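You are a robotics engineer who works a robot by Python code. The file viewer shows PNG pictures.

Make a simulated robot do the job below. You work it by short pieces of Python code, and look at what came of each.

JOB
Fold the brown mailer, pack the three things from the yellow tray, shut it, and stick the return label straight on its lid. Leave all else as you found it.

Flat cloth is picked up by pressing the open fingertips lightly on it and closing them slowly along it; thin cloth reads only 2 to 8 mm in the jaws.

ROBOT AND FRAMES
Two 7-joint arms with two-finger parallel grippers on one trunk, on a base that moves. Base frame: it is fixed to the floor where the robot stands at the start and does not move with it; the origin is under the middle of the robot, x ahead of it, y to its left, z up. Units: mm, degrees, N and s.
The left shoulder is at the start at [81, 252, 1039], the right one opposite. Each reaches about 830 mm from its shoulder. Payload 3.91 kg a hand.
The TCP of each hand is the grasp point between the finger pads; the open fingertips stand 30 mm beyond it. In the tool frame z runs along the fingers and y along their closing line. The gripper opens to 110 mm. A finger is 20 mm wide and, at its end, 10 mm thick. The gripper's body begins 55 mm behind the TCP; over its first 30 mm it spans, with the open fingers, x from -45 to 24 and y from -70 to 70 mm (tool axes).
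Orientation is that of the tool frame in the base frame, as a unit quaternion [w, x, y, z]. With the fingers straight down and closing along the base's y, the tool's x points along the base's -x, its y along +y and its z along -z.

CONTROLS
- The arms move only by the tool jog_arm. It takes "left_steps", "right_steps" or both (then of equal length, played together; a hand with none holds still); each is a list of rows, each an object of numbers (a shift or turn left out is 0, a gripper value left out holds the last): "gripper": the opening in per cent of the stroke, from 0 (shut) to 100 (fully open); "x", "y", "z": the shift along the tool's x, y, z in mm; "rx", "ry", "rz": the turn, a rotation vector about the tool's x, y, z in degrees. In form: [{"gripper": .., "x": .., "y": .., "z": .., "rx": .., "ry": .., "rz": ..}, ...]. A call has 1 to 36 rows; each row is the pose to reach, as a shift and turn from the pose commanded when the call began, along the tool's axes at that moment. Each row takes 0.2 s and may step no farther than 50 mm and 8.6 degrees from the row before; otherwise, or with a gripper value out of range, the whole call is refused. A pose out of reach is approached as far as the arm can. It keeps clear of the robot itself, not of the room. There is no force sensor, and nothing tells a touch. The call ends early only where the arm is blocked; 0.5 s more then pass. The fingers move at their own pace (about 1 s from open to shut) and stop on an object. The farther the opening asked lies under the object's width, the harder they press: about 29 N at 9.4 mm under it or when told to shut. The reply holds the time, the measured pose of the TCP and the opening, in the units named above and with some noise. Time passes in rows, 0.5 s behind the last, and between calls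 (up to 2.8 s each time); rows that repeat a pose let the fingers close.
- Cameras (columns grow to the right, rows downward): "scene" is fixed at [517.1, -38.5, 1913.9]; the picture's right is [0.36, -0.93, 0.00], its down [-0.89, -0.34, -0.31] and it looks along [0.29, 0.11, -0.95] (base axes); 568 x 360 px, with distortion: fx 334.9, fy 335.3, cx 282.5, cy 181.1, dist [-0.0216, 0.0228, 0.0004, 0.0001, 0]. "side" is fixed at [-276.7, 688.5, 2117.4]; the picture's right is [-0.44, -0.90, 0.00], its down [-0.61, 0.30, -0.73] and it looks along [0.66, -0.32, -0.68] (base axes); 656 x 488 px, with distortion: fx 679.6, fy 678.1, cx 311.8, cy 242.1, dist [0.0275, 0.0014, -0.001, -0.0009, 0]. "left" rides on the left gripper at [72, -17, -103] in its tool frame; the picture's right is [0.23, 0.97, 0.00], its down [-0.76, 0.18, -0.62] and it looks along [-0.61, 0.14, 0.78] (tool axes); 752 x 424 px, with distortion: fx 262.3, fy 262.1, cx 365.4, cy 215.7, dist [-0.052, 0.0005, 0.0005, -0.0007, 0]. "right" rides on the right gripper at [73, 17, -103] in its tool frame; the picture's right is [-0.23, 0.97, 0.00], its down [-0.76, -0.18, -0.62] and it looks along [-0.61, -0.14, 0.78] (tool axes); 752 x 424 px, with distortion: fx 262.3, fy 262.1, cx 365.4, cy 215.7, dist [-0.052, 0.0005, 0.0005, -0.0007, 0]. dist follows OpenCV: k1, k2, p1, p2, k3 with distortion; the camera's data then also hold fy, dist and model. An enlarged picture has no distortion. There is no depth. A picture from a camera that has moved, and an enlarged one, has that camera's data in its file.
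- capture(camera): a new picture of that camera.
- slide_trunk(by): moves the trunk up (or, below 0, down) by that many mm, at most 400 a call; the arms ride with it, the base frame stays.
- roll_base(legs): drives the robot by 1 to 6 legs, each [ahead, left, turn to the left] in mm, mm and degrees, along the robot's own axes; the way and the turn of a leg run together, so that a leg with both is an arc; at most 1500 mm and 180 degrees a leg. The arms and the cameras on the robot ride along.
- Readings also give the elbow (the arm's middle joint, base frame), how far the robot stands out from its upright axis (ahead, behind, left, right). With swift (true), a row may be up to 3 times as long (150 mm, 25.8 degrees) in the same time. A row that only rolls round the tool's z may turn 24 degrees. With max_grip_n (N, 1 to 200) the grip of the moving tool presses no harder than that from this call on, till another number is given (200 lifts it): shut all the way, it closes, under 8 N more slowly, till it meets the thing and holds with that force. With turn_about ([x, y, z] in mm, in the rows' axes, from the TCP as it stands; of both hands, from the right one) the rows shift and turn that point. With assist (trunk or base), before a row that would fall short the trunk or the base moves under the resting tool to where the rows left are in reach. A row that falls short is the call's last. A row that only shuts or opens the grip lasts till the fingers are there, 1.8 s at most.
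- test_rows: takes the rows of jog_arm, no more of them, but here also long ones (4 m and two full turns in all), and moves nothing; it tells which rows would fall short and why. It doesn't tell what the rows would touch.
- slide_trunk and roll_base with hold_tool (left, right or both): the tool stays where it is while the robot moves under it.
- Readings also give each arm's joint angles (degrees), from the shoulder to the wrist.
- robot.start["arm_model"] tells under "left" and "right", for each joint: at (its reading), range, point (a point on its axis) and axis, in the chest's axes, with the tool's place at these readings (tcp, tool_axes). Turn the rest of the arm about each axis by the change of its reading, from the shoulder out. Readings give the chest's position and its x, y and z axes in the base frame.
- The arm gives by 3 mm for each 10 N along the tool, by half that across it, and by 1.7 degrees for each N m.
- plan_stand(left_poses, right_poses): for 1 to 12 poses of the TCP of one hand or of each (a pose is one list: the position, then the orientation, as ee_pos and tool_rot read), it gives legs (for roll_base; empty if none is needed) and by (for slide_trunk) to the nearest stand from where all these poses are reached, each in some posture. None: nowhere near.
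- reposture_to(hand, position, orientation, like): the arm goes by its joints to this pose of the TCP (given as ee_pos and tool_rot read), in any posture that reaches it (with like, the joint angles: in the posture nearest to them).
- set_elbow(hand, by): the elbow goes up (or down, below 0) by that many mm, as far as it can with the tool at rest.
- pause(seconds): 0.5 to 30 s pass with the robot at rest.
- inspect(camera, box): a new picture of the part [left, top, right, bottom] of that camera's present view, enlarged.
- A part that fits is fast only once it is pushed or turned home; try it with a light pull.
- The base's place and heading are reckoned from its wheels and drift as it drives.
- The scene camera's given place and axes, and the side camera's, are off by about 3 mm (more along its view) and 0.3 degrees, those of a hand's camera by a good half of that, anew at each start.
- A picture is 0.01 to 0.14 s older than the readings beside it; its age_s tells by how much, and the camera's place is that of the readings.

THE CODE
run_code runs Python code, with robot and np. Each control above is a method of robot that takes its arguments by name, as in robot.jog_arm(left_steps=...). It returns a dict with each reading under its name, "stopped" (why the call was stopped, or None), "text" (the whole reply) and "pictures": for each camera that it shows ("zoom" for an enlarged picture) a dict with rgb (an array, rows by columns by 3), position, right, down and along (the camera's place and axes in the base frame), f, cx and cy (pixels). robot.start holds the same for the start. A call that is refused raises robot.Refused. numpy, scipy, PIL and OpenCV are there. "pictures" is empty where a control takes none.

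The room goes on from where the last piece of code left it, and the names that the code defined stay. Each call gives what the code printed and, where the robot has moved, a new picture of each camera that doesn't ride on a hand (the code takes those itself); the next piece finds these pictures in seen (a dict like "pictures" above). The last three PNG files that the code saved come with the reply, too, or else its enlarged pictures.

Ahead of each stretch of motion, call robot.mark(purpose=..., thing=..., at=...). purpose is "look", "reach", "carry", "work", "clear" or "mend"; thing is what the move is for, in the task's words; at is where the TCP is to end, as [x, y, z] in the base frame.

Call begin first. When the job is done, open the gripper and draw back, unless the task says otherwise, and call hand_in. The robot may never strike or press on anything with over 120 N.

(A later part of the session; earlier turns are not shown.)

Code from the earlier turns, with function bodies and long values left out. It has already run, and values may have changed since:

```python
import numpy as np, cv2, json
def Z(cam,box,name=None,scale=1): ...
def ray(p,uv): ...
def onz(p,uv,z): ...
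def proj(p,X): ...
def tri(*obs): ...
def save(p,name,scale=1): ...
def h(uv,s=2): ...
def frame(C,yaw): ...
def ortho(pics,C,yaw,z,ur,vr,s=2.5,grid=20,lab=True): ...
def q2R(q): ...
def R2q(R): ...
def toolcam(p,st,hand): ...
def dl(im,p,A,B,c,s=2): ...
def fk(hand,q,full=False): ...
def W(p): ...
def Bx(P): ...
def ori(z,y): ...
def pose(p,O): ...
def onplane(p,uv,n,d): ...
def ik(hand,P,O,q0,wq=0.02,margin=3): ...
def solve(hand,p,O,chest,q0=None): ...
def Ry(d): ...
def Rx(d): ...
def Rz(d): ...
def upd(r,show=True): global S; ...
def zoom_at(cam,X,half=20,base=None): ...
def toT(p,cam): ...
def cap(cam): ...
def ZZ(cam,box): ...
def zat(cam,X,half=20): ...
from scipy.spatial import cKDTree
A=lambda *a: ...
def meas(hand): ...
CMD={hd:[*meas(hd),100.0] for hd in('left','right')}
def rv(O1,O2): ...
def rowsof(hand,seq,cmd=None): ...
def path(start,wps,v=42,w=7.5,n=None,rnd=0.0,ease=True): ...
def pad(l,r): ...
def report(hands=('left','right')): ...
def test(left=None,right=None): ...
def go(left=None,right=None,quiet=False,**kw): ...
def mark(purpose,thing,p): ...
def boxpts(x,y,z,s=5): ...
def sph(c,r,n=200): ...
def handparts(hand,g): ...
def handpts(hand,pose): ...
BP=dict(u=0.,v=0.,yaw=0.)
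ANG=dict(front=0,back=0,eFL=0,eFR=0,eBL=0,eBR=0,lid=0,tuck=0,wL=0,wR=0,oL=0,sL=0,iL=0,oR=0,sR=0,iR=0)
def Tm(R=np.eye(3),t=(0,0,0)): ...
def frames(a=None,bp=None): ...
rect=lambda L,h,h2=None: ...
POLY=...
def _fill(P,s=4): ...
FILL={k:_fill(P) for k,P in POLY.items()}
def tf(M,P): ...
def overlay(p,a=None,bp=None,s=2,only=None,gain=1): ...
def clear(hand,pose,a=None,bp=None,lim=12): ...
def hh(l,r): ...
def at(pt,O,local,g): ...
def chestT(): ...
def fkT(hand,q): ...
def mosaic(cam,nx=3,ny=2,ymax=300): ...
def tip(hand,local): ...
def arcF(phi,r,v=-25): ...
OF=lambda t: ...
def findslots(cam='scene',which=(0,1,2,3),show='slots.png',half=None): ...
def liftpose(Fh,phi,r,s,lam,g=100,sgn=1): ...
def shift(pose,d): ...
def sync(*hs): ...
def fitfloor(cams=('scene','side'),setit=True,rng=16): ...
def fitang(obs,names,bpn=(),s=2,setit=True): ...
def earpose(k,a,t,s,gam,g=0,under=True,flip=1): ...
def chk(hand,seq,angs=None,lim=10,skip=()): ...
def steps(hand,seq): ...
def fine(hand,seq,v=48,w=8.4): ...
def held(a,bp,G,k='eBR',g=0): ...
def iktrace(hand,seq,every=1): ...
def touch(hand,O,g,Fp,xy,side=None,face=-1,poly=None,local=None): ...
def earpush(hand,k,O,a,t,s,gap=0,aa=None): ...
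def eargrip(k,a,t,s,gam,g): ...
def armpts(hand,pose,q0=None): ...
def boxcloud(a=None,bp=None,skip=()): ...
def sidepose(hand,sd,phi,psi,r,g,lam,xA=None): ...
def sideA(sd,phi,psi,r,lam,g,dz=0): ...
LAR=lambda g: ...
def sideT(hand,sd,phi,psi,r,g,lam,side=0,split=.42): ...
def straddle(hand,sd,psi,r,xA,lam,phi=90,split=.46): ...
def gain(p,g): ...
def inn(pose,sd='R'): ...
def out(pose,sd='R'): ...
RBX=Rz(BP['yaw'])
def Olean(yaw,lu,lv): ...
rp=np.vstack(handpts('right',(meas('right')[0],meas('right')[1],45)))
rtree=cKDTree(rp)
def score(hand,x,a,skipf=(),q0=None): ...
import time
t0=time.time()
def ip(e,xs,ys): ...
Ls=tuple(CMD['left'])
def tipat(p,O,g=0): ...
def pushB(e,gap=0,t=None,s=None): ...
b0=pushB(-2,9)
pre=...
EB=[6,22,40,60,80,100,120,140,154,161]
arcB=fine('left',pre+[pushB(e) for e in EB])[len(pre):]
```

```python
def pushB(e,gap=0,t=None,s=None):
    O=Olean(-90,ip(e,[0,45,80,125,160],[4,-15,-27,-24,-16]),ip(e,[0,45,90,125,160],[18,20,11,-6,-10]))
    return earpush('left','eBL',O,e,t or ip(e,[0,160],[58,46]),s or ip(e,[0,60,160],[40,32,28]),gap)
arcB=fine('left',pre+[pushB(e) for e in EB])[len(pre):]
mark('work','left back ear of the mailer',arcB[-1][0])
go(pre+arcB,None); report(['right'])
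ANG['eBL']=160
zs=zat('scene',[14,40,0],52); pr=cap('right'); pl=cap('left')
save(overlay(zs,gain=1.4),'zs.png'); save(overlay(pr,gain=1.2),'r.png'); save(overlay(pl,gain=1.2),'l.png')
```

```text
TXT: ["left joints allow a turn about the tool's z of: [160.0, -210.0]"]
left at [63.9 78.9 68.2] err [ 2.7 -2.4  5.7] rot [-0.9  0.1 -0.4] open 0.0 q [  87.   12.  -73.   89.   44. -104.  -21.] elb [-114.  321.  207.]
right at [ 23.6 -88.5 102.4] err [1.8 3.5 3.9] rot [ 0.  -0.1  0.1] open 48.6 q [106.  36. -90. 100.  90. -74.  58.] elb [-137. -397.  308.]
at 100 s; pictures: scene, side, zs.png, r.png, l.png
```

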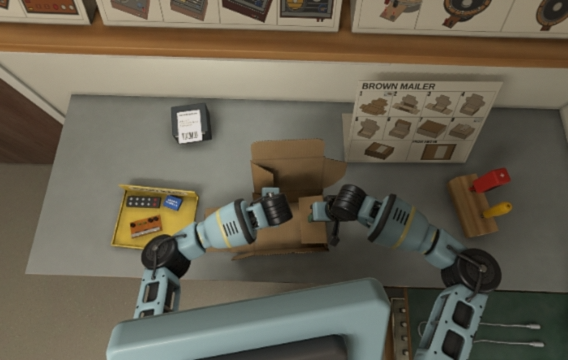

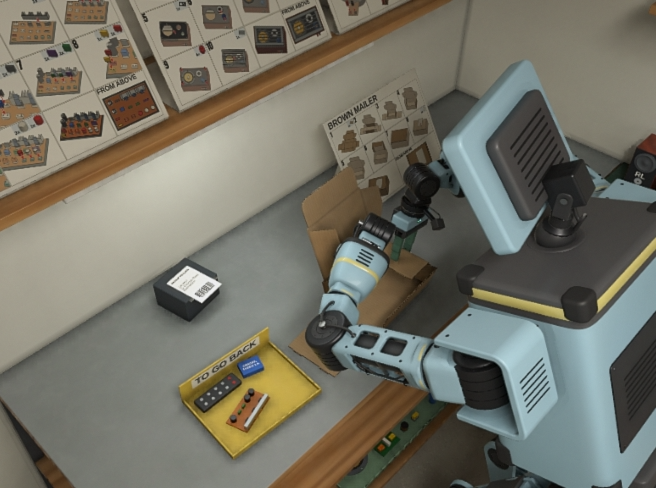

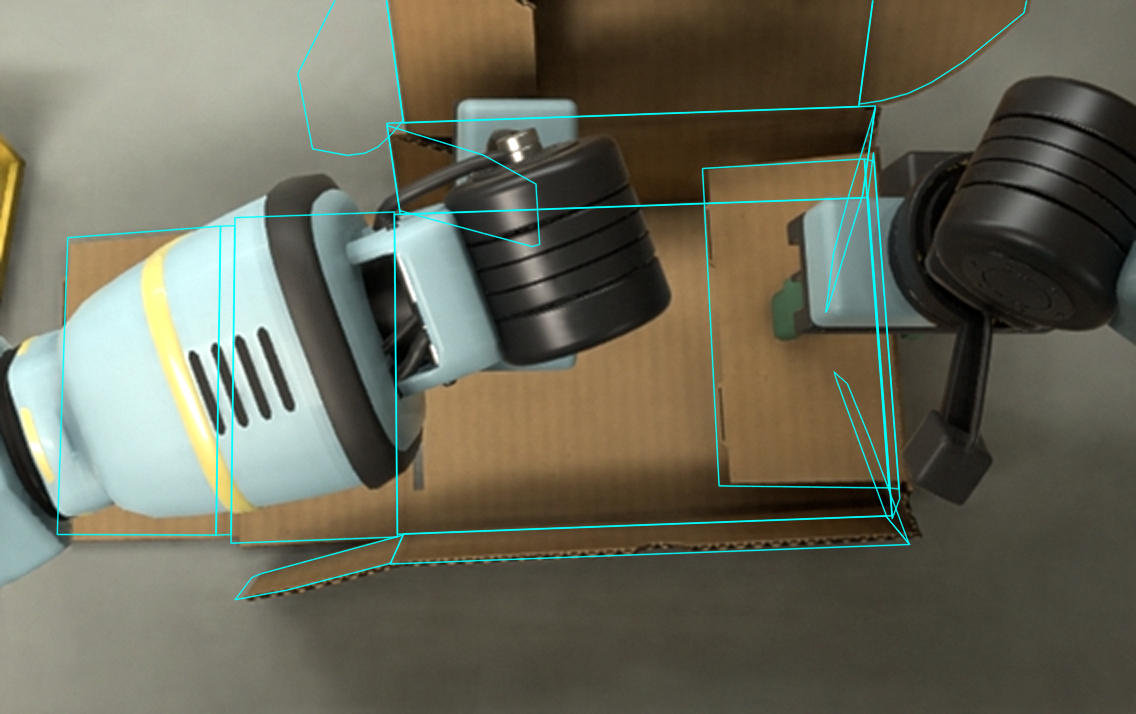

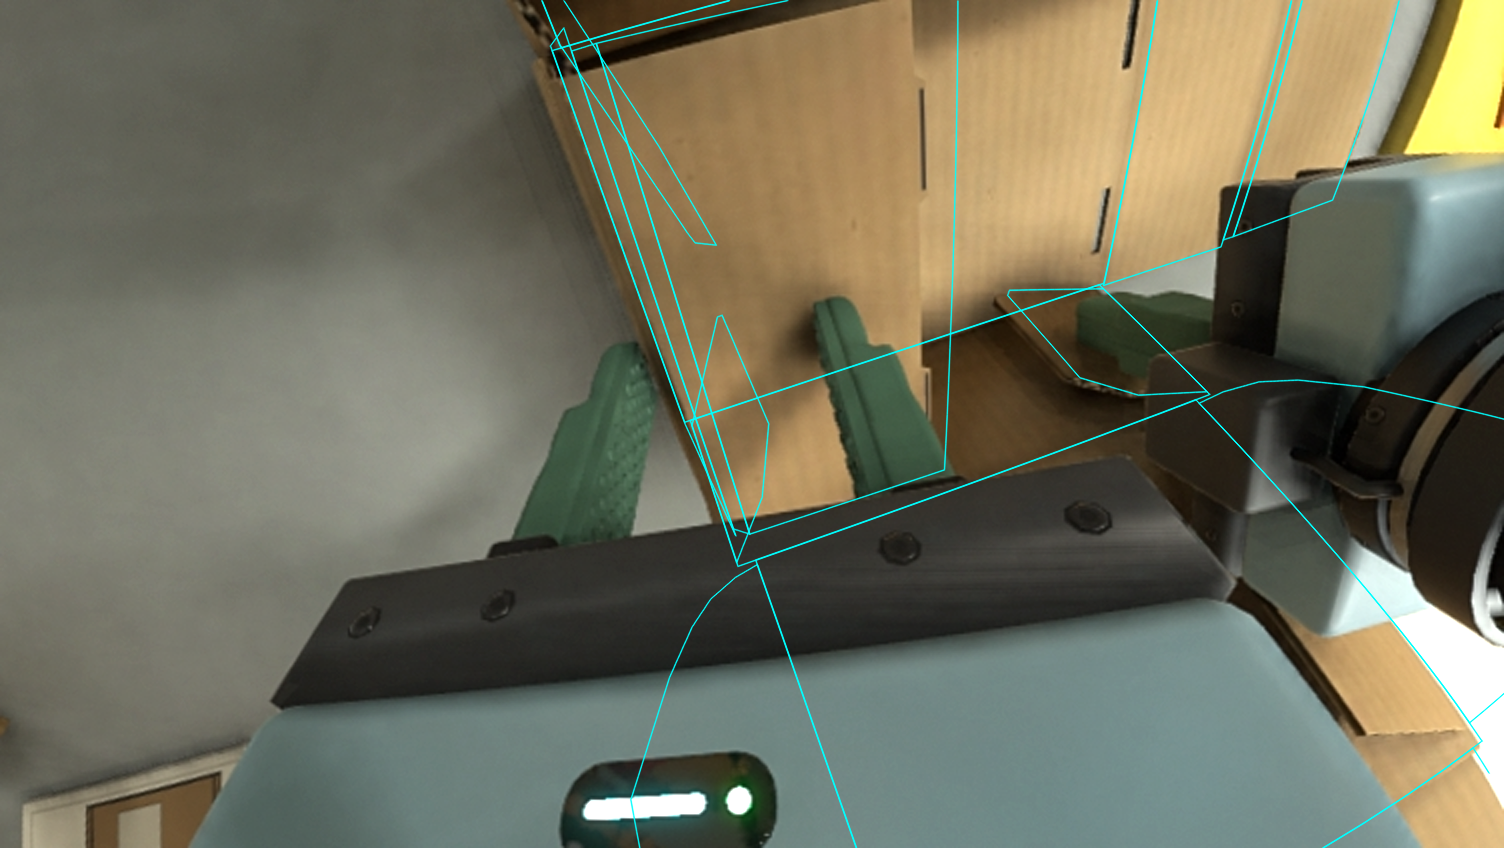

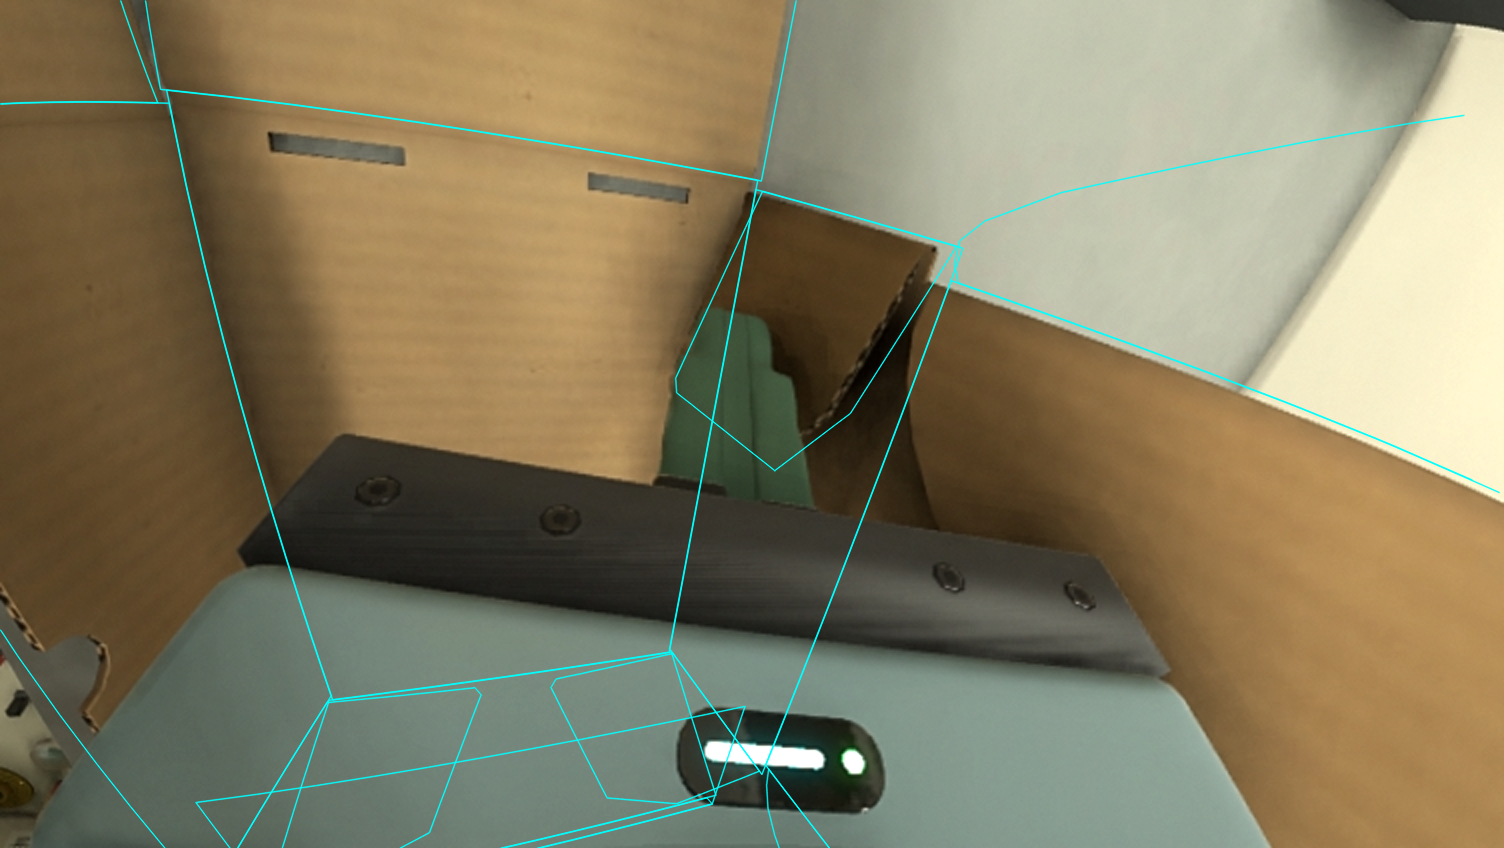

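```python
zd=zat('side',[70,60,120],90); zs=zat('scene',[90,20,100],56); zb=ZZ('right',[200,0,480,158])
save(overlay(zd,gain=1.3),'zd.png'); save(overlay(zs,gain=1.4),'zs.png'); save(gain(zb,1.5),'zb.png',2)
```

```text
at 100 s; pictures: zd.png, zs.png, zb.png
```

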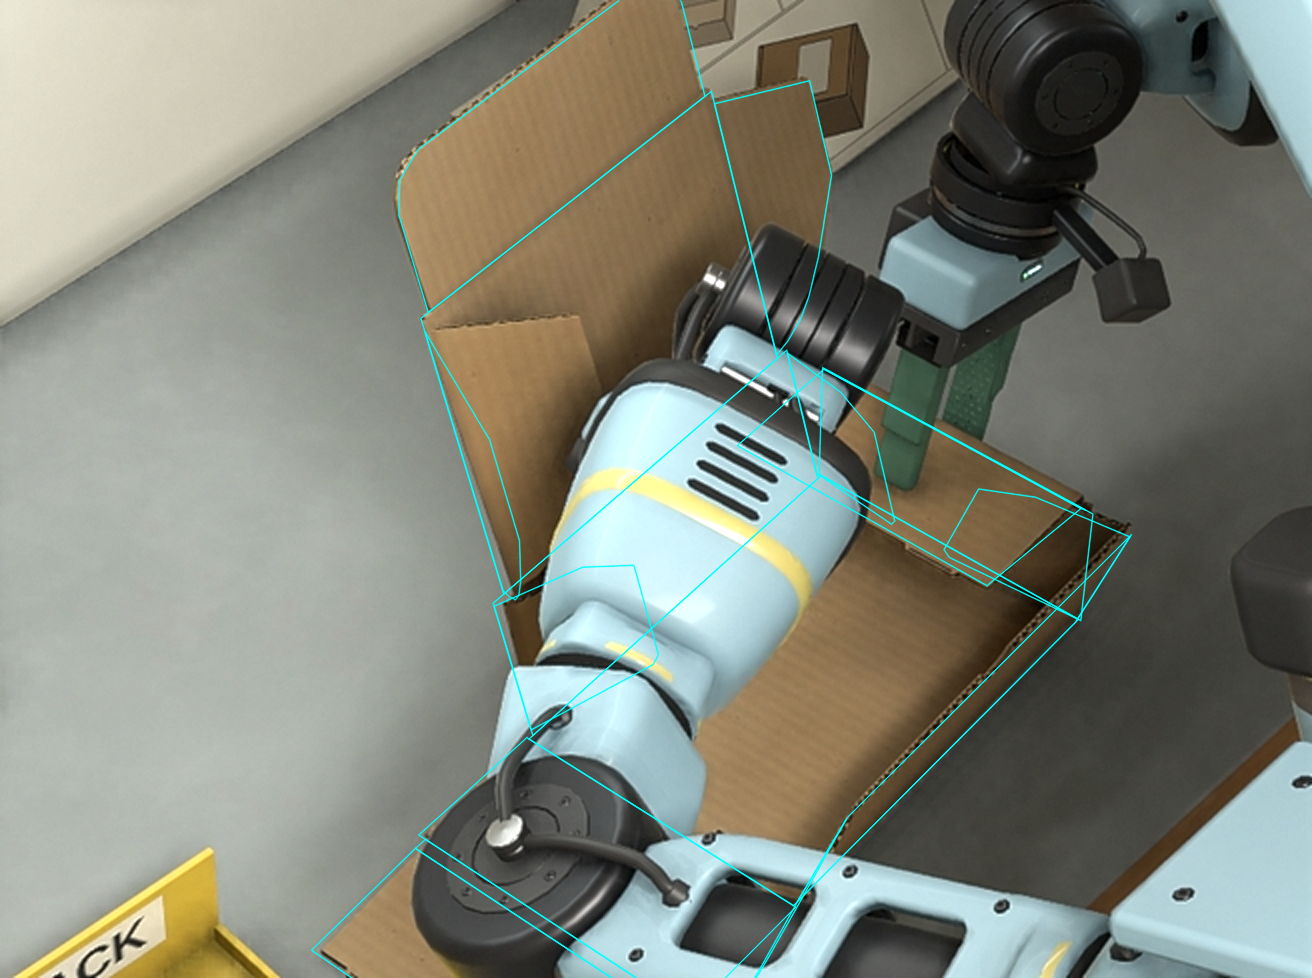

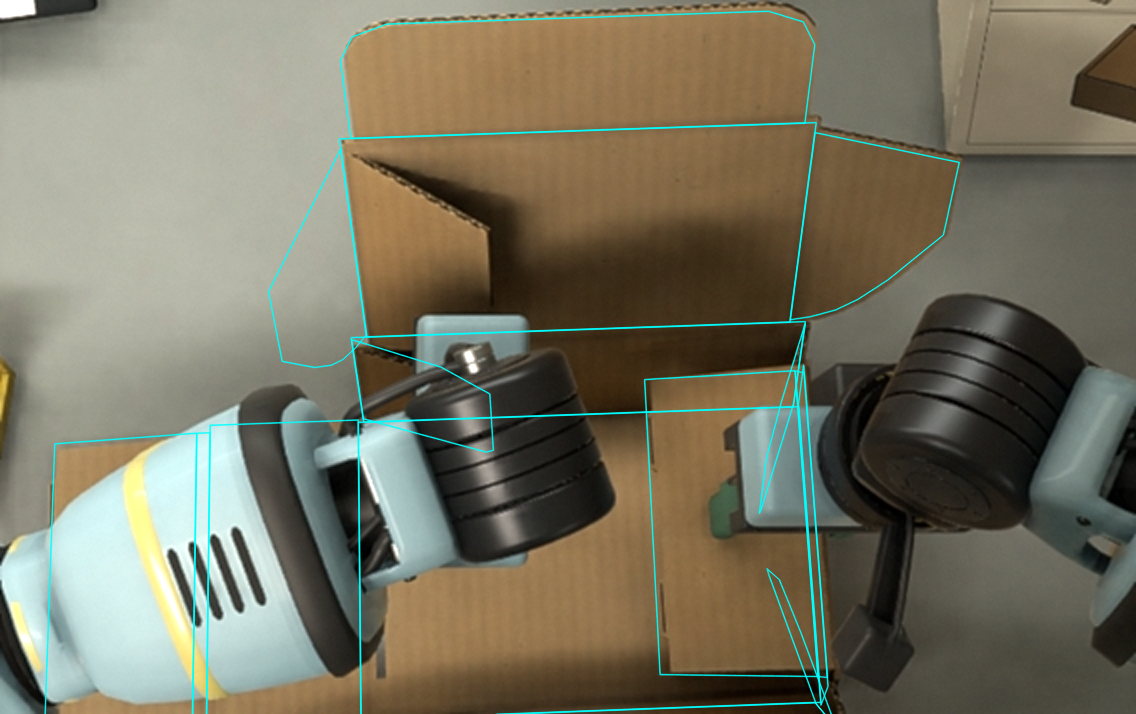

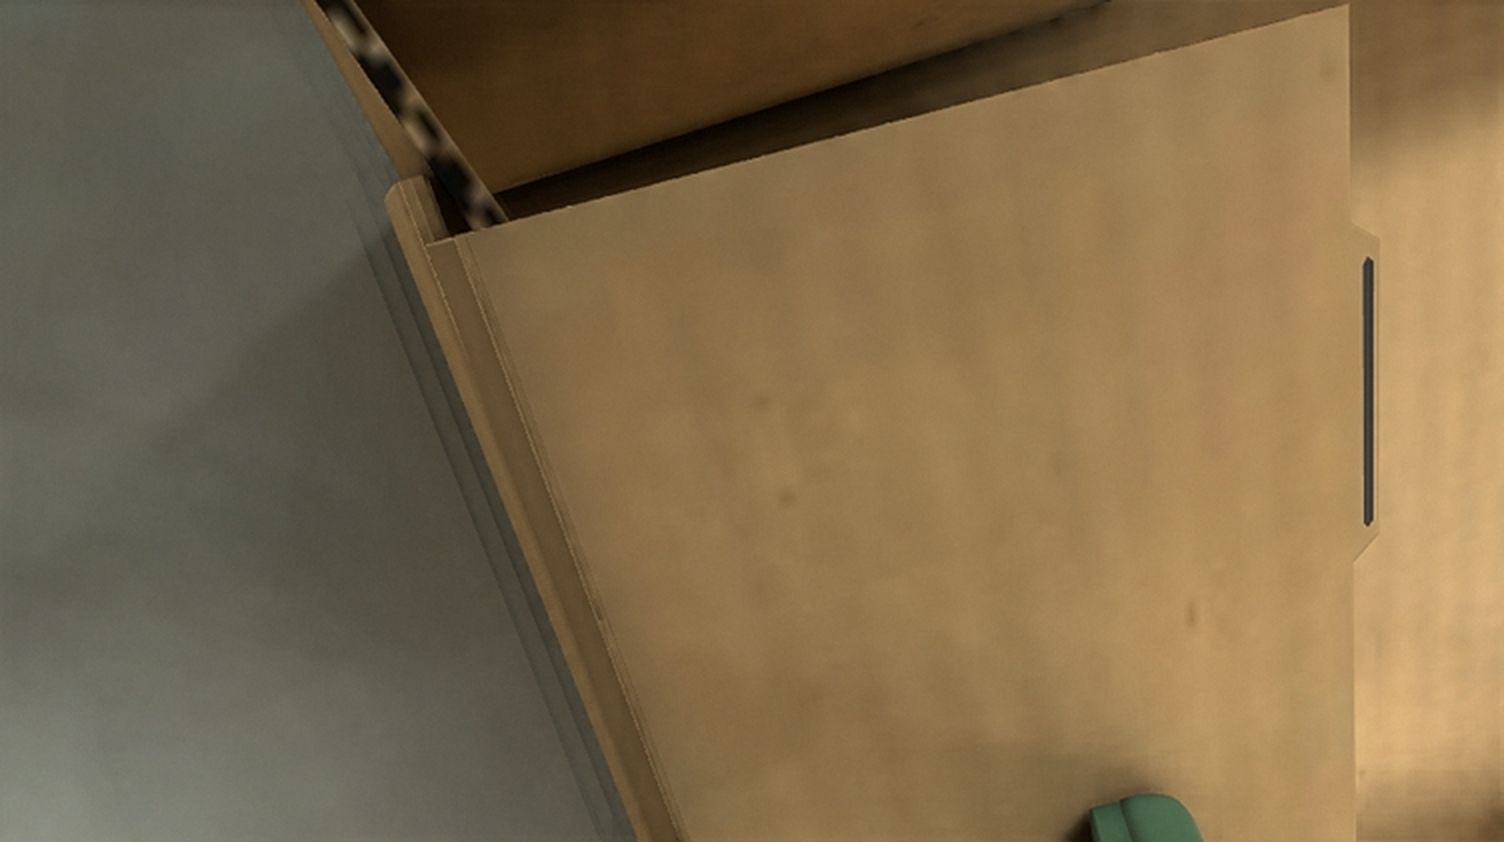

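```python
fitang([(zs,(490,230),'wL',(67.5,-119,0)),(zd,(578,317),'wL',(67.5,-119,0))],['wL'],setit=False)
ANG['wL']=155
z1=zat('scene',[-40,-70,40],22); z2=zat('scene',[-60,170,20],30); z3=zat('side',[-50,-90,60],30)
save(overlay(z1,gain=1.6),'z1.png'); save(overlay(z2,gain=1.6),'z2.png'); save(overlay(z3,gain=1.5),'z3.png')
```

```text
{'wL': 154.8} res mm [-3.8 -0.8 -2.4 -0.1]
at 100 s; pictures: z1.png, z2.png, z3.png
```

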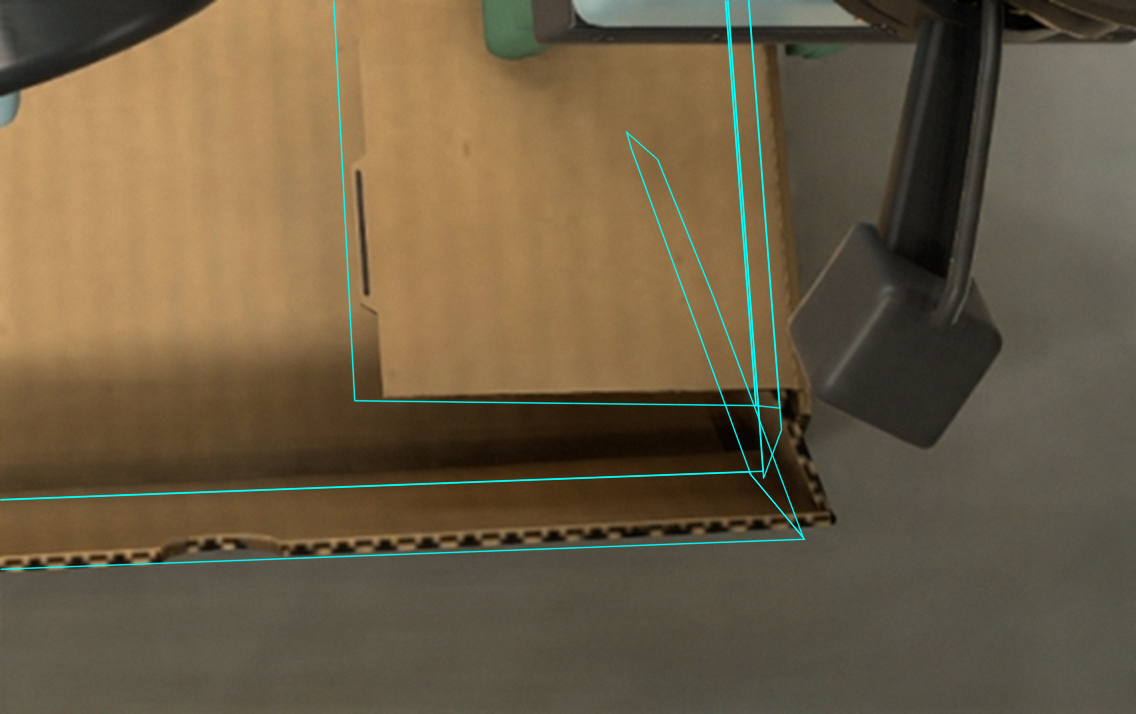

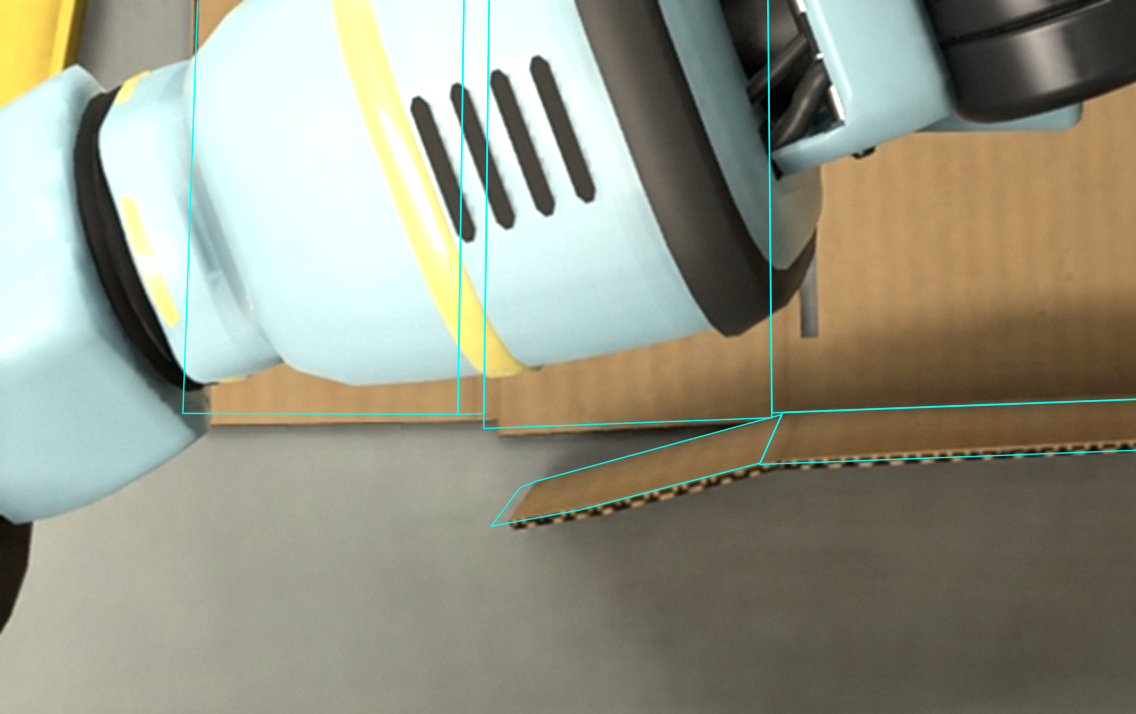

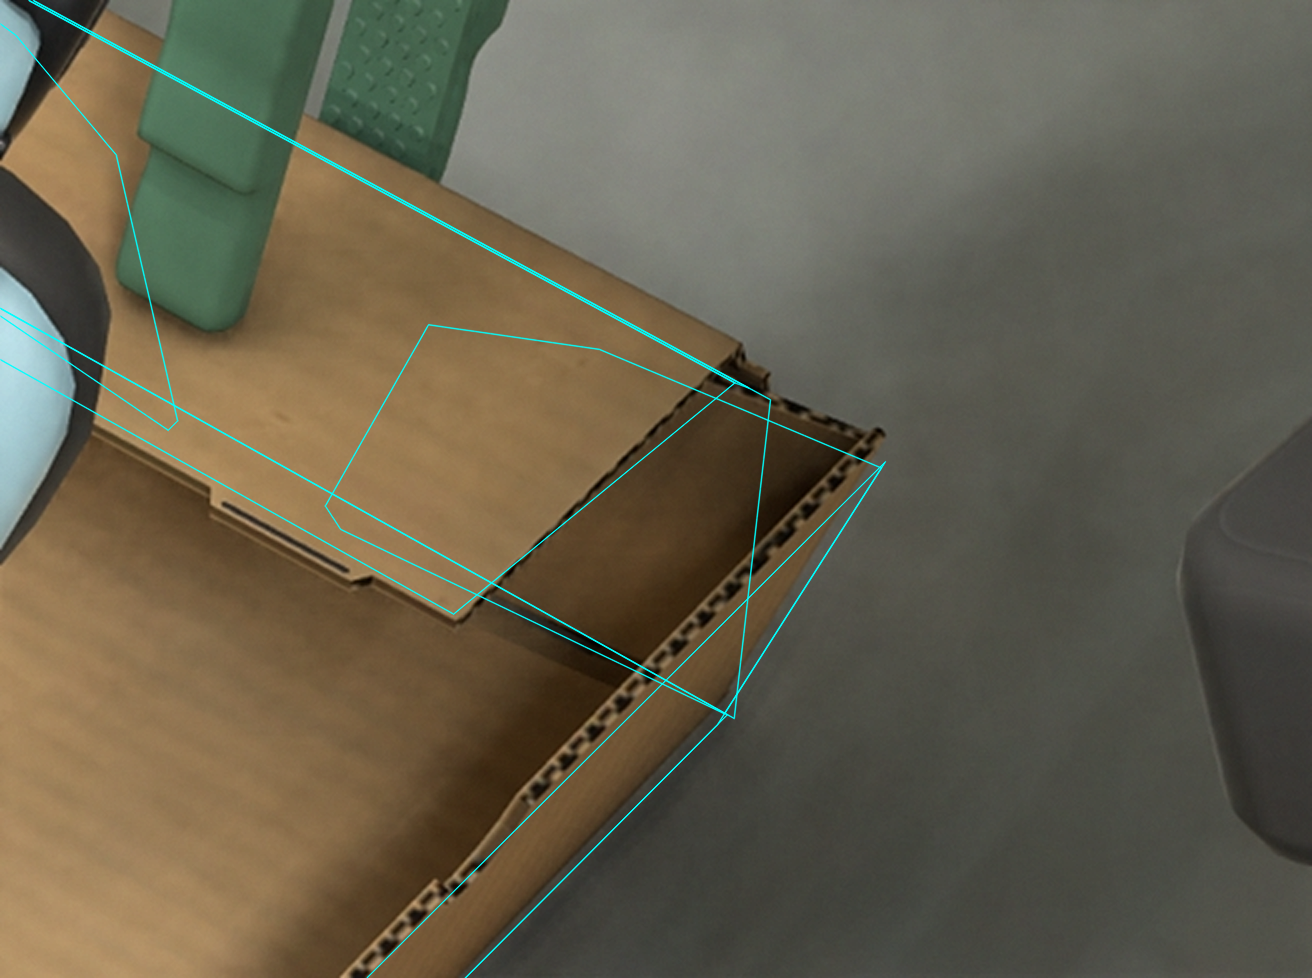

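```python
obs=[(z1,(833,517),'front',(76.7,112.7,0)),(z1,(384,397),'iR',(74,-71,-1.25)),(z1,(808,415),'oR',(77.5,-78,-1.25)),
(z2,(499,435),'oL',(77.5,78,0)),(z2,(208,425),'iL',(74,71,0)),(z2,(775,467),'front',(76.7,-112.7,0)),(z2,(512,528),'eFL',(72,59,0)),
(z3,(882,432),'front',(76.7,112.7,0)),(z3,(458,620),'iR',(74,-71,-1.25)),(z3,(740,343),'iR',(0,-74,-1.25)),(z3,(768,372),'oR',(77.5,-78,-1.25)),
(zs,(819,117),'lid',(149.7,-105,0)),(zs,(343,139),'lid',(149.7,105,0)),(zs,(808,320),'back',(76.7,-112.7,0)),(zs,(358,341),'back',(76.7,112.7,0))]
fitang(obs,['front','eFL','oR','sR','iR','back','lid'],('u','v','yaw'))
RBX=Rz(BP['yaw'])
for e,t in((-13,58),(30,58),(90,54),(125,50),(160,46)):
    res=[]
    for yaw in(-90,):
        for lu in(-25,-12,0,12):
            for lv in(-12,0,12,24):
                O=Olean(yaw,lu,lv); x=earpush('left','eFL',O,e,t,34)
                s,k=score('left',x,{'eFL':e,'eBL':81,'wL':79},('eFL','floor','oL','sL','iL'))
                q,n,_=solve('left',x[0],x[1],chestT())
                res.append((round(s),lu,lv,k,round(n),int(q[3]),int((x[0]+x[1]@A(0,0,30))[2])))
    print(e,[r for r in res if r[0]>=14]); 
```

```text
{'front': 74.6, 'eFL': -12.5, 'oR': 95.5, 'sR': 19.4, 'iR': 69.1, 'back': 72.6, 'lid': -2.7, 'u': 15.6, 'v': 5.6, 'yaw': 4.9} res mm [-0.1  0.4 -0.3 -0.3 -0.2 -0.4  1.  -0.2 -2.  -0.3  1.5 -0.9  0.  -0.   0.6 -0.   0.4  0.1  0.2  0.   0.7  0.3 -0.1 -0.3 -0.2  0.3  0.8 -0.5 -1.3
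  0.4]
-13 [(32, -25, -12, 'b:eFL', 0, 134, 24), (36, -25, 0, 'b:eFL', 0, 139, 24), (38, -25, 12, 'b:eFL', 12, 141, 24), (42, -25, 24, 'b:eFL', 19, 141, 24), (26, -12, -12, 'b:eFL', 0, 128, 23), (31, -12, 0, 'b:eFL', 0, 133, 23), (34, -12, 12, 'b:eFL', 0, 137, 23), (38, -12, 24, 'b:eFL', 0, 138, 22), (20, 0, -12, 'b:eFL', 66, 123, 21), (26, 0, 0, 'b:eFL', 0, 127, 21), (29, 0, 12, 'b:eFL', 0, 130, 21), (33, 0, 24, 'b:eFL', 0, 131, 21), (18, 12, 0, 'b:eFL', 0, 119, 19), (22, 12, 12, 'b:eFL', 0, 123, 19), (27, 12, 24, 'b:eFL', 0, 124, 19)]
30 [(29, -25, -12, 'b:eFL', 0, 129, 35), (35, -25, 0, 'b:eFL', 0, 134, 35), (40, -25, 12, 'b:eFL', 0, 137, 35), (46, -25, 24, 'b:eFL', 0, 137, 35), (27, -12, -12, 'b:eFL', 51, 124, 33), (33, -12, 0, 'b:eFL', 0, 128, 34), (39, -12, 12, 'b:eFL', 0, 130, 35), (44, -12, 24, 'b:eFL', 0, 130, 35), (24, 0, -12, 'b:eFL', 45, 118, 32), (31, 0, 0, 'b:eFL', 0, 121, 33), (38, 0, 12, 'b:eFL', 0, 123, 34), (41, 0, 24, 'b:eFL', 0, 123, 34), (20, 12, -12, 'b:eFL', 46, 110, 30), (29, 12, 0, 'b:eFL', 0, 112, 32), (35, 12, 12, 'b:eFL', 0, 114, 33), (38, 12, 24, 'b:eFL', 0, 115, 34)]
90 [(24, -25, -12, 'b:eFL', 111, 122, 45), (27, -25, 0, 'b:eFL', 0, 124, 45), (30, -25, 12, 'b:eFL', 0, 128, 45), (37, -25, 24, 'b:eFL', 0, 129, 45), (30, -12, -12, 'b:eFL', 104, 114, 45), (33, -12, 0, 'b:eFL', 0, 116, 45), (36, -12, 12, 'b:eFL', 0, 120, 45), (39, -12, 24, 'f:eBL', 0, 122, 45), (33, 0, -12, 'b:eFL', 107, 105, 45), (36, 0, 0, 'b:eFL', 61, 108, 45), (39, 0, 12, 'f:eBL', 0, 111, 45), (38, 0, 24, 'f:eBL', 0, 113, 45), (16, 12, -12, 'b:wL', 119, 96, 45), (16, 12, 0, 'b:wL', 77, 98, 45), (18, 12, 12, 'b:wL', 0, 101, 45), (33, 12, 24, 'b:wL', 0, 104, 45)]
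125 [(26, -25, -12, 'b:eFL', 145, 120, 46), (27, -25, 0, 'b:eFL', 0, 121, 45), (27, -25, 12, 'b:eFL', 0, 125, 44), (28, -25, 24, 'b:eFL', 0, 128, 44), (31, -12, -12, 'b:eFL', 141, 112, 45), (33, -12, 0, 'b:eFL', 91, 116, 44), (35, -12, 12, 'b:eFL', 0, 118, 44), (36, -12, 24, 'f:front', 0, 121, 44), (35, 0, -12, 'b:eFL', 146, 104, 45), (37, 0, 0, 'b:eFL', 95, 107, 44), (39, 0, 12, 'f:front', 0, 110, 44), (38, 0, 24, 'f:front', 0, 113, 44), (30, 12, -12, 'b:wL', 157, 95, 44), (20, 12, 0, 'b:wL', 108, 98, 44), (21, 12, 12, 'b:wL', 0, 100, 44), (23, 12, 24, 'b:wL', 0, 103, 44)]
160 [(17, -25, -12, 'f:front', 183, 120, 42), (16, -25, 0, 'f:front', 0, 120, 41), (20, -12, -12, 'f:front', 173, 113, 40), (19, -12, 0, 'f:front', 121, 117, 39), (16, -12, 12, 'f:front', 0, 119, 39), (14, -12, 24, 'f:front', 0, 122, 38), (19, 0, -12, 'f:front', 171, 106, 39), (19, 0, 0, 'f:front', 119, 109, 39), (18, 0, 12, 'f:front', 0, 111, 38), (17, 0, 24, 'f:front', 0, 115, 38), (19, 12, -12, 'f:front', 175, 98, 39), (19, 12, 0, 'f:front', 128, 100, 38), (18, 12, 12, 'f:front', 0, 102, 38), (17, 12, 24, 'f:front', 0, 106, 38)]
at 100 s; pictures: none, as the robot has not moved
```

```python
def pushF(e,gap=0,t=None,s=None):
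    O=Olean(-90,ip(e,[-13,30,90,160],[-14,-12,-8,-4]),ip(e,[-13,90,160],[10,14,10]))
    return earpush('left','eFL',O,e,t or ip(e,[0,160],[58,46]),s or ip(e,[0,60,160],[42,34,28]),gap)
Ls=tuple(CMD['left'])
rel=[pushB(150),pushB(130,t=52),pushB(108,t=57),pushB(88,t=62)]
f0=pushF(-12.5,9); print((f0[0]+f0[1]@A(0,0,30)).round())
mid=path(rel[-1],[tipat([0,175,46],Olean(-90,-20,15)),tipat([-62,218,40],Olean(-90,-12,12)),tipat([-118,208,34],Olean(-90,-12,10)),f0],rnd=.5,w=7)
EF=[-2,14,32,52,74,96,118,138,153,161]
ANG.update(eBL=81,wL=79)
seqF=fine('left',rel+mid+[pushF(e) for e in EF]); print(len(seqF),steps('left',seqF))
chk('left',mid,lim=16)
print('arc'); EE=np.arange(-2,162,6); chk('left',[pushF(e) for e in EE],[{'eFL':e} for e in EE],lim=20,skip=('fing:eFL',))
for e in EF: x=pushF(e); print(e,(x[0]+x[1]@A(0,0,30)).round(),end='; ')
iktrace('left',seqF,3); print(hh(seqF,None)); test(seqF,None)
```

```text
[-121.  159.   30.]
23 ('max step', np.float64(41.0), np.float64(5.4))
   0 {'fing:eBL': 10.7}
   4 {'fing:eFL': 12.6}
   5 {'fing:eFL': 7.7}
   6 {'fing:eFL': 8.8}
arc
   27 {'fing:front': 18.1}
-2 [-100.  167.   35.]; 14 [-86. 169.  38.]; 32 [-69. 167.  40.]; 52 [-52. 158.  41.]; 74 [-37. 141.  43.]; 96 [-30. 122.  43.]; 118 [-29. 105.  42.]; 138 [-35.  89.  38.]; 153 [-43.  79.  35.]; 161 [-48.  74.  33.];    0 [ 94.  16. -84.  93.  52. -97. -12.] 0.0 [-106.  343.  241.]
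   3 [ 99.  29. -92. 112.  50. -84.   1.] 0.0 [-121.  416.  269.]
   6 [ 95.  42. -88. 120.  50. -74.  -1.] 0.0 [-164.  482.  262.]
   9 [ 92.  58. -87. 134.  61. -75.  -5.] 0.0 [-226.  545.  274.]
   12 [ 91.  46. -92. 139.  51. -83.  11.] 0.0 [-183.  500.  252.]
   15 [ 94.  48. -89. 130.  61. -76.   0.] 0.0 [-184.  508.  268.]
   18 [ 96.  39. -87. 118.  69. -75.  -5.] 0.0 [-151.  466.  267.]
   21 [ 98.  30. -90. 113.  71. -78.  -0.] 0.0 [-123.  419.  268.]
   22 [ 99.  29. -91. 113.  71. -78.   1.] 0.0 [-121.  414.  269.]
[ 71.  90. 108. 126. 144. 161. 181. 218. 244. 257. 253. 232. 221. 218. 215. 209. 198. 180. 160. 141. 124. 113. 109.]
test: every row is in reach
at 100 s; pictures: scene, side
```

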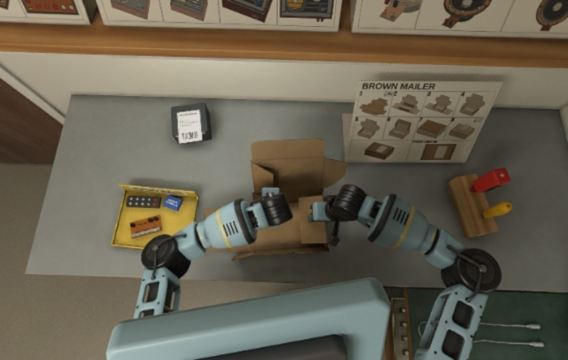

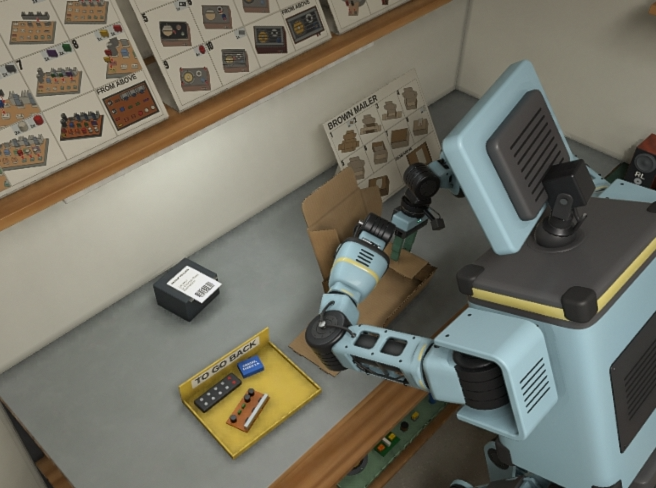

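```python
sync('left')
f0=pushF(-12.5,10)
mid=path(rel[-1],[tipat([0,178,46],Olean(-90,-20,15)),tipat([-66,220,40],Olean(-90,-12,12)),tipat([-128,208,34],Olean(-90,-12,10)),f0],rnd=.5,w=7)
seqF=fine('left',rel+mid+[pushF(e) for e in EF]); print(len(seqF),steps('left',seqF))
c=tuple(CMD['right'])
mark('work','left front ear of the mailer',seqF[-1][0])
go(seqF,[shift(c,[0,0,-2]),shift(c,[0,0,-4])])
ANG['eFL']=160
zs=zat('scene',[14,40,0],52); zd=zat('side',[50,60,100],90); pr=cap('right')
save(overlay(zs,gain=1.4),'zs.png'); save(overlay(zd,gain=1.3),'zd.png'); save(overlay(pr,gain=1.2),'r.png')
```

```text
24 ('max step', np.float64(36.3), np.float64(5.2))
TXT: ["left joints allow a turn about the tool's z of: [170.0, -190.0]", "right joints allow a turn about the tool's z of: [110.0, -230.0]"]
left at [-50.6  80.6  63.7] err [-0.   1.6  1.1] rot [-0.1  0.1 -0. ] open 0.0 q [ 78.  25. -66. 114.  59. -97.  -8.] elb [-156.  397.  173.]
right at [ 23.3 -88.5 101.9] err [1.4 3.5 7.4] rot [-0.2 -0.2 -0. ] open 48.9 q [106.  36. -90. 100.  90. -74.  58.] elb [-137. -398.  305.]
at 105 s; pictures: scene, side, zs.png, zd.png, r.png
```

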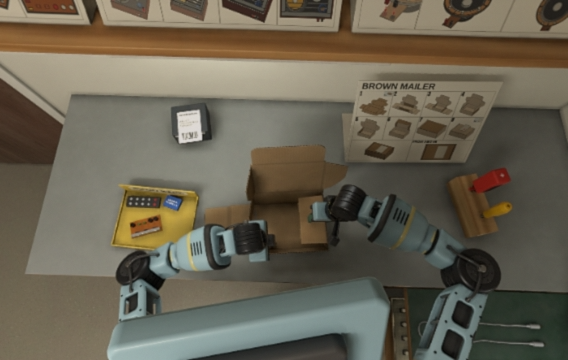

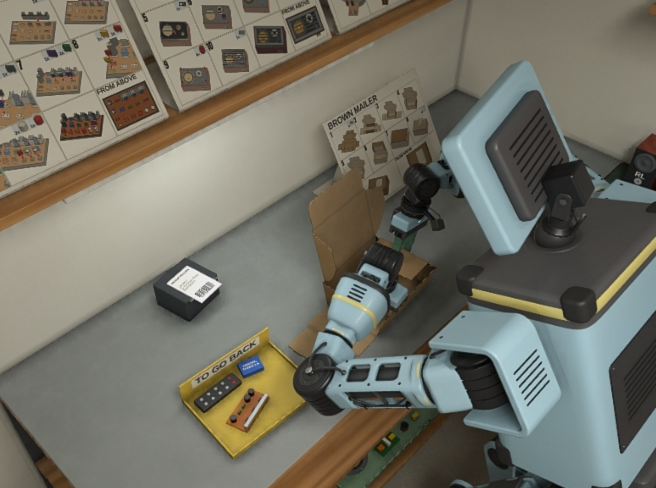

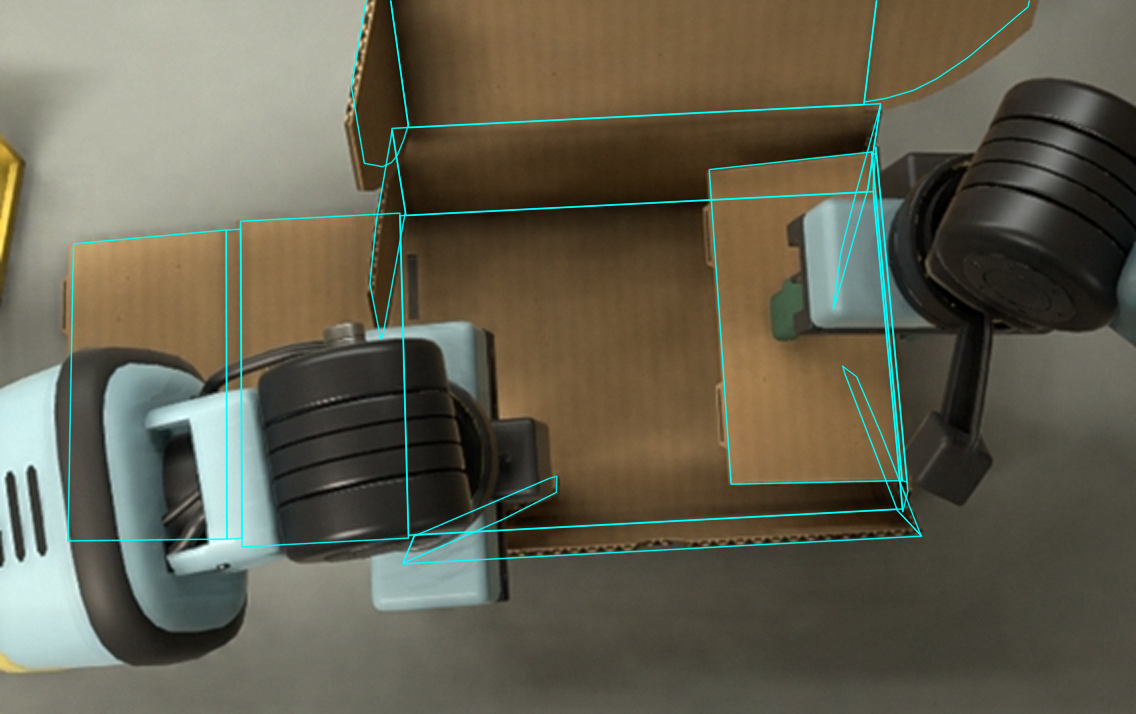

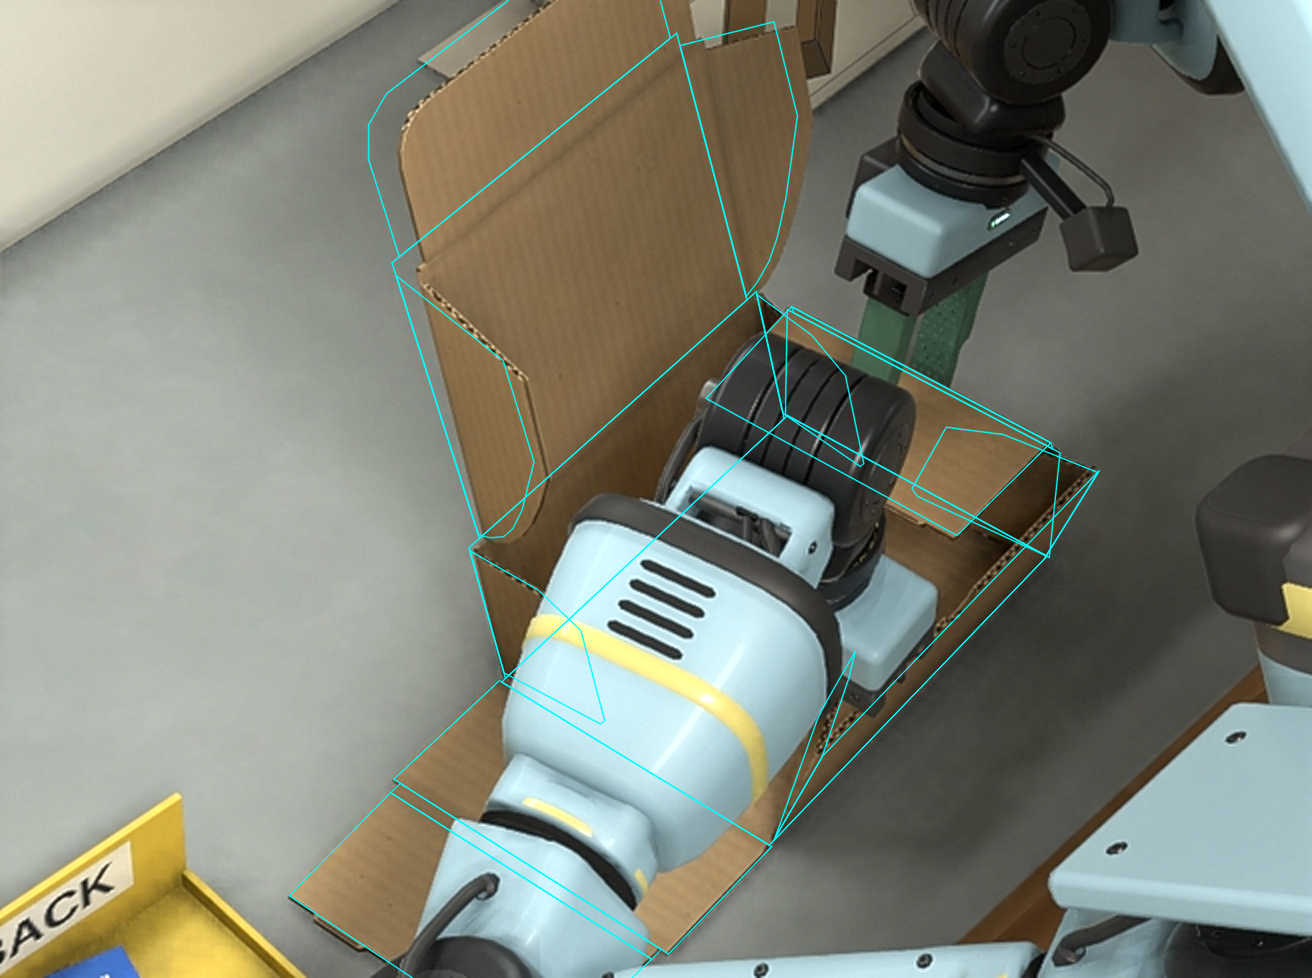

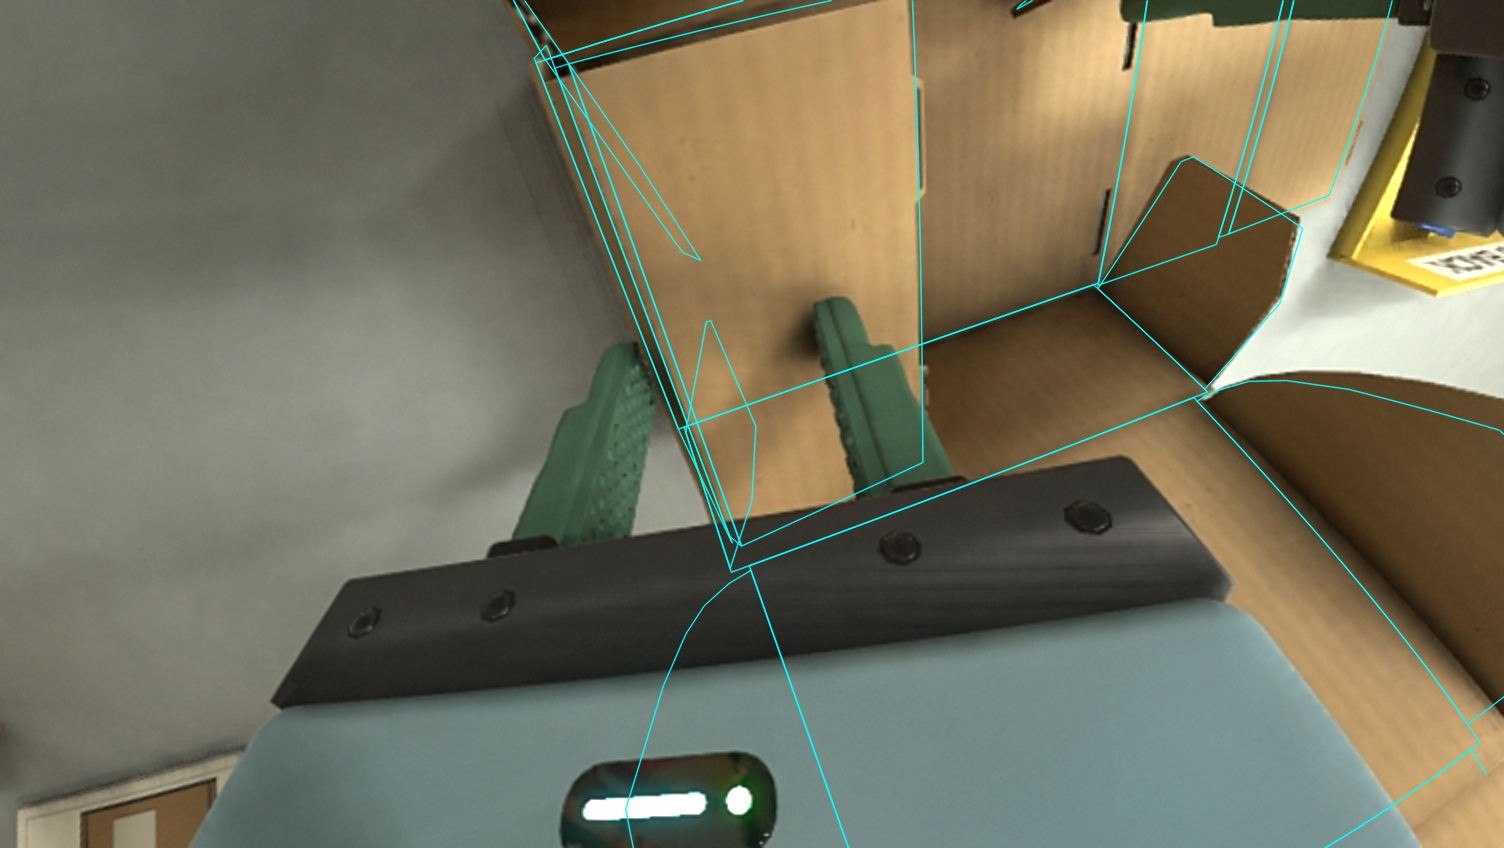

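```python
z3=zat('side',[-50,-90,60],30)
obs=[(zd,(418,267),'lid',(149.7,105,0)),(zd,(526,379),'wL',(67.5,-119,0)),(zs,(347,120),'wL',(67.5,-119,0)),(zd,(797,26),'wR',(67.5,119,0)),(zd,(472,549),'back',(76.7,112.7,0)),(zs,(879,105),'back',(76.7,-112.7,0)),
(zs,(512,551),'front',(76.7,-66,0)),(zs,(370,292),'eBL',(72,-59,0))]
fitang(obs[:6]+obs[7:],['lid','wL','back','eBL'])
ANG['front']=77.5
save(overlay(z3,gain=1.5),'z3.png')
def Hpose(thF,thB,g,dz=0,sl=30,xo=3,t=43,eF=None,eB=None,du=0):
    a={'front':thF,'back':thB,'eFL':eF or ANG['eFL'],'eBL':eB or ANG['eBL']}; F=frames(a); s=75-3.5*t/47
    Pf=tf(F['eFL'],(t,s)); Pb=tf(F['eBL'],(t,-s)); O=Olean(-90,0,sl)
    return at((Pf+Pb)/2+RBX@A(du,0,dz),O,[xo,0,30],g),a,np.linalg.norm(Pf-Pb)
ANG['eFL']=80.5
for th in((77.5,72.5),(80,77),(83,82),(86,86),(89,89)):
    x,a,d=Hpose(*th,100); x=(x[0],x[1],min(100,d/1.1)); print(th,round(d,1),x[0].round(1),clear('left',x,a,lim=22), hh([x],None))
iktrace('left',[x])
```

```text
{'lid': 0.4, 'wL': 77.5, 'back': 74.6, 'eBL': 81.1} res mm [ 0.   0.8 -0.2  0.3  0.2  0.4 -0.9 -0.5  0.3 -0.2  0.8  1.4  0.1 -1. ]
(77.5, 72.5) 108.6 [  7.8 137.4 106.5] {'fing:eFL': 0.8, 'fing:eBL': 1.2, 'fing:wL': 6.8, 'body:wL': 19.3} [171.]
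(80, 77) 98.9 [  6.3 137.3 105. ] {'fing:eFL': 0.6, 'fing:eBL': 1.0, 'fing:wL': 5.9, 'body:wL': 19.1} [170.]
(83, 82) 88.0 [  5.  137.2 103. ] {'fing:eFL': 0.2, 'fing:eBL': 0.7, 'fing:wL': 5.2, 'body:wL': 13.8} [169.]
(86, 86) 78.7 [  4.3 137.1 100.8] {'fing:eFL': 0.2, 'fing:eBL': 0.5, 'fing:wL': 4.8, 'body:wL': 9.6} [168.]
(89, 89) 71.0 [  4.3 137.1  98.8] {'fing:eFL': 0.2, 'fing:eBL': 0.5, 'fing:wL': 4.6, 'body:wL': 9.7} [168.]
   0 [ 72.  36. -50. 108.  76. -84. -28.] 0.0 [-193.  458.  171.]
at 105 s; pictures: z3.png
```

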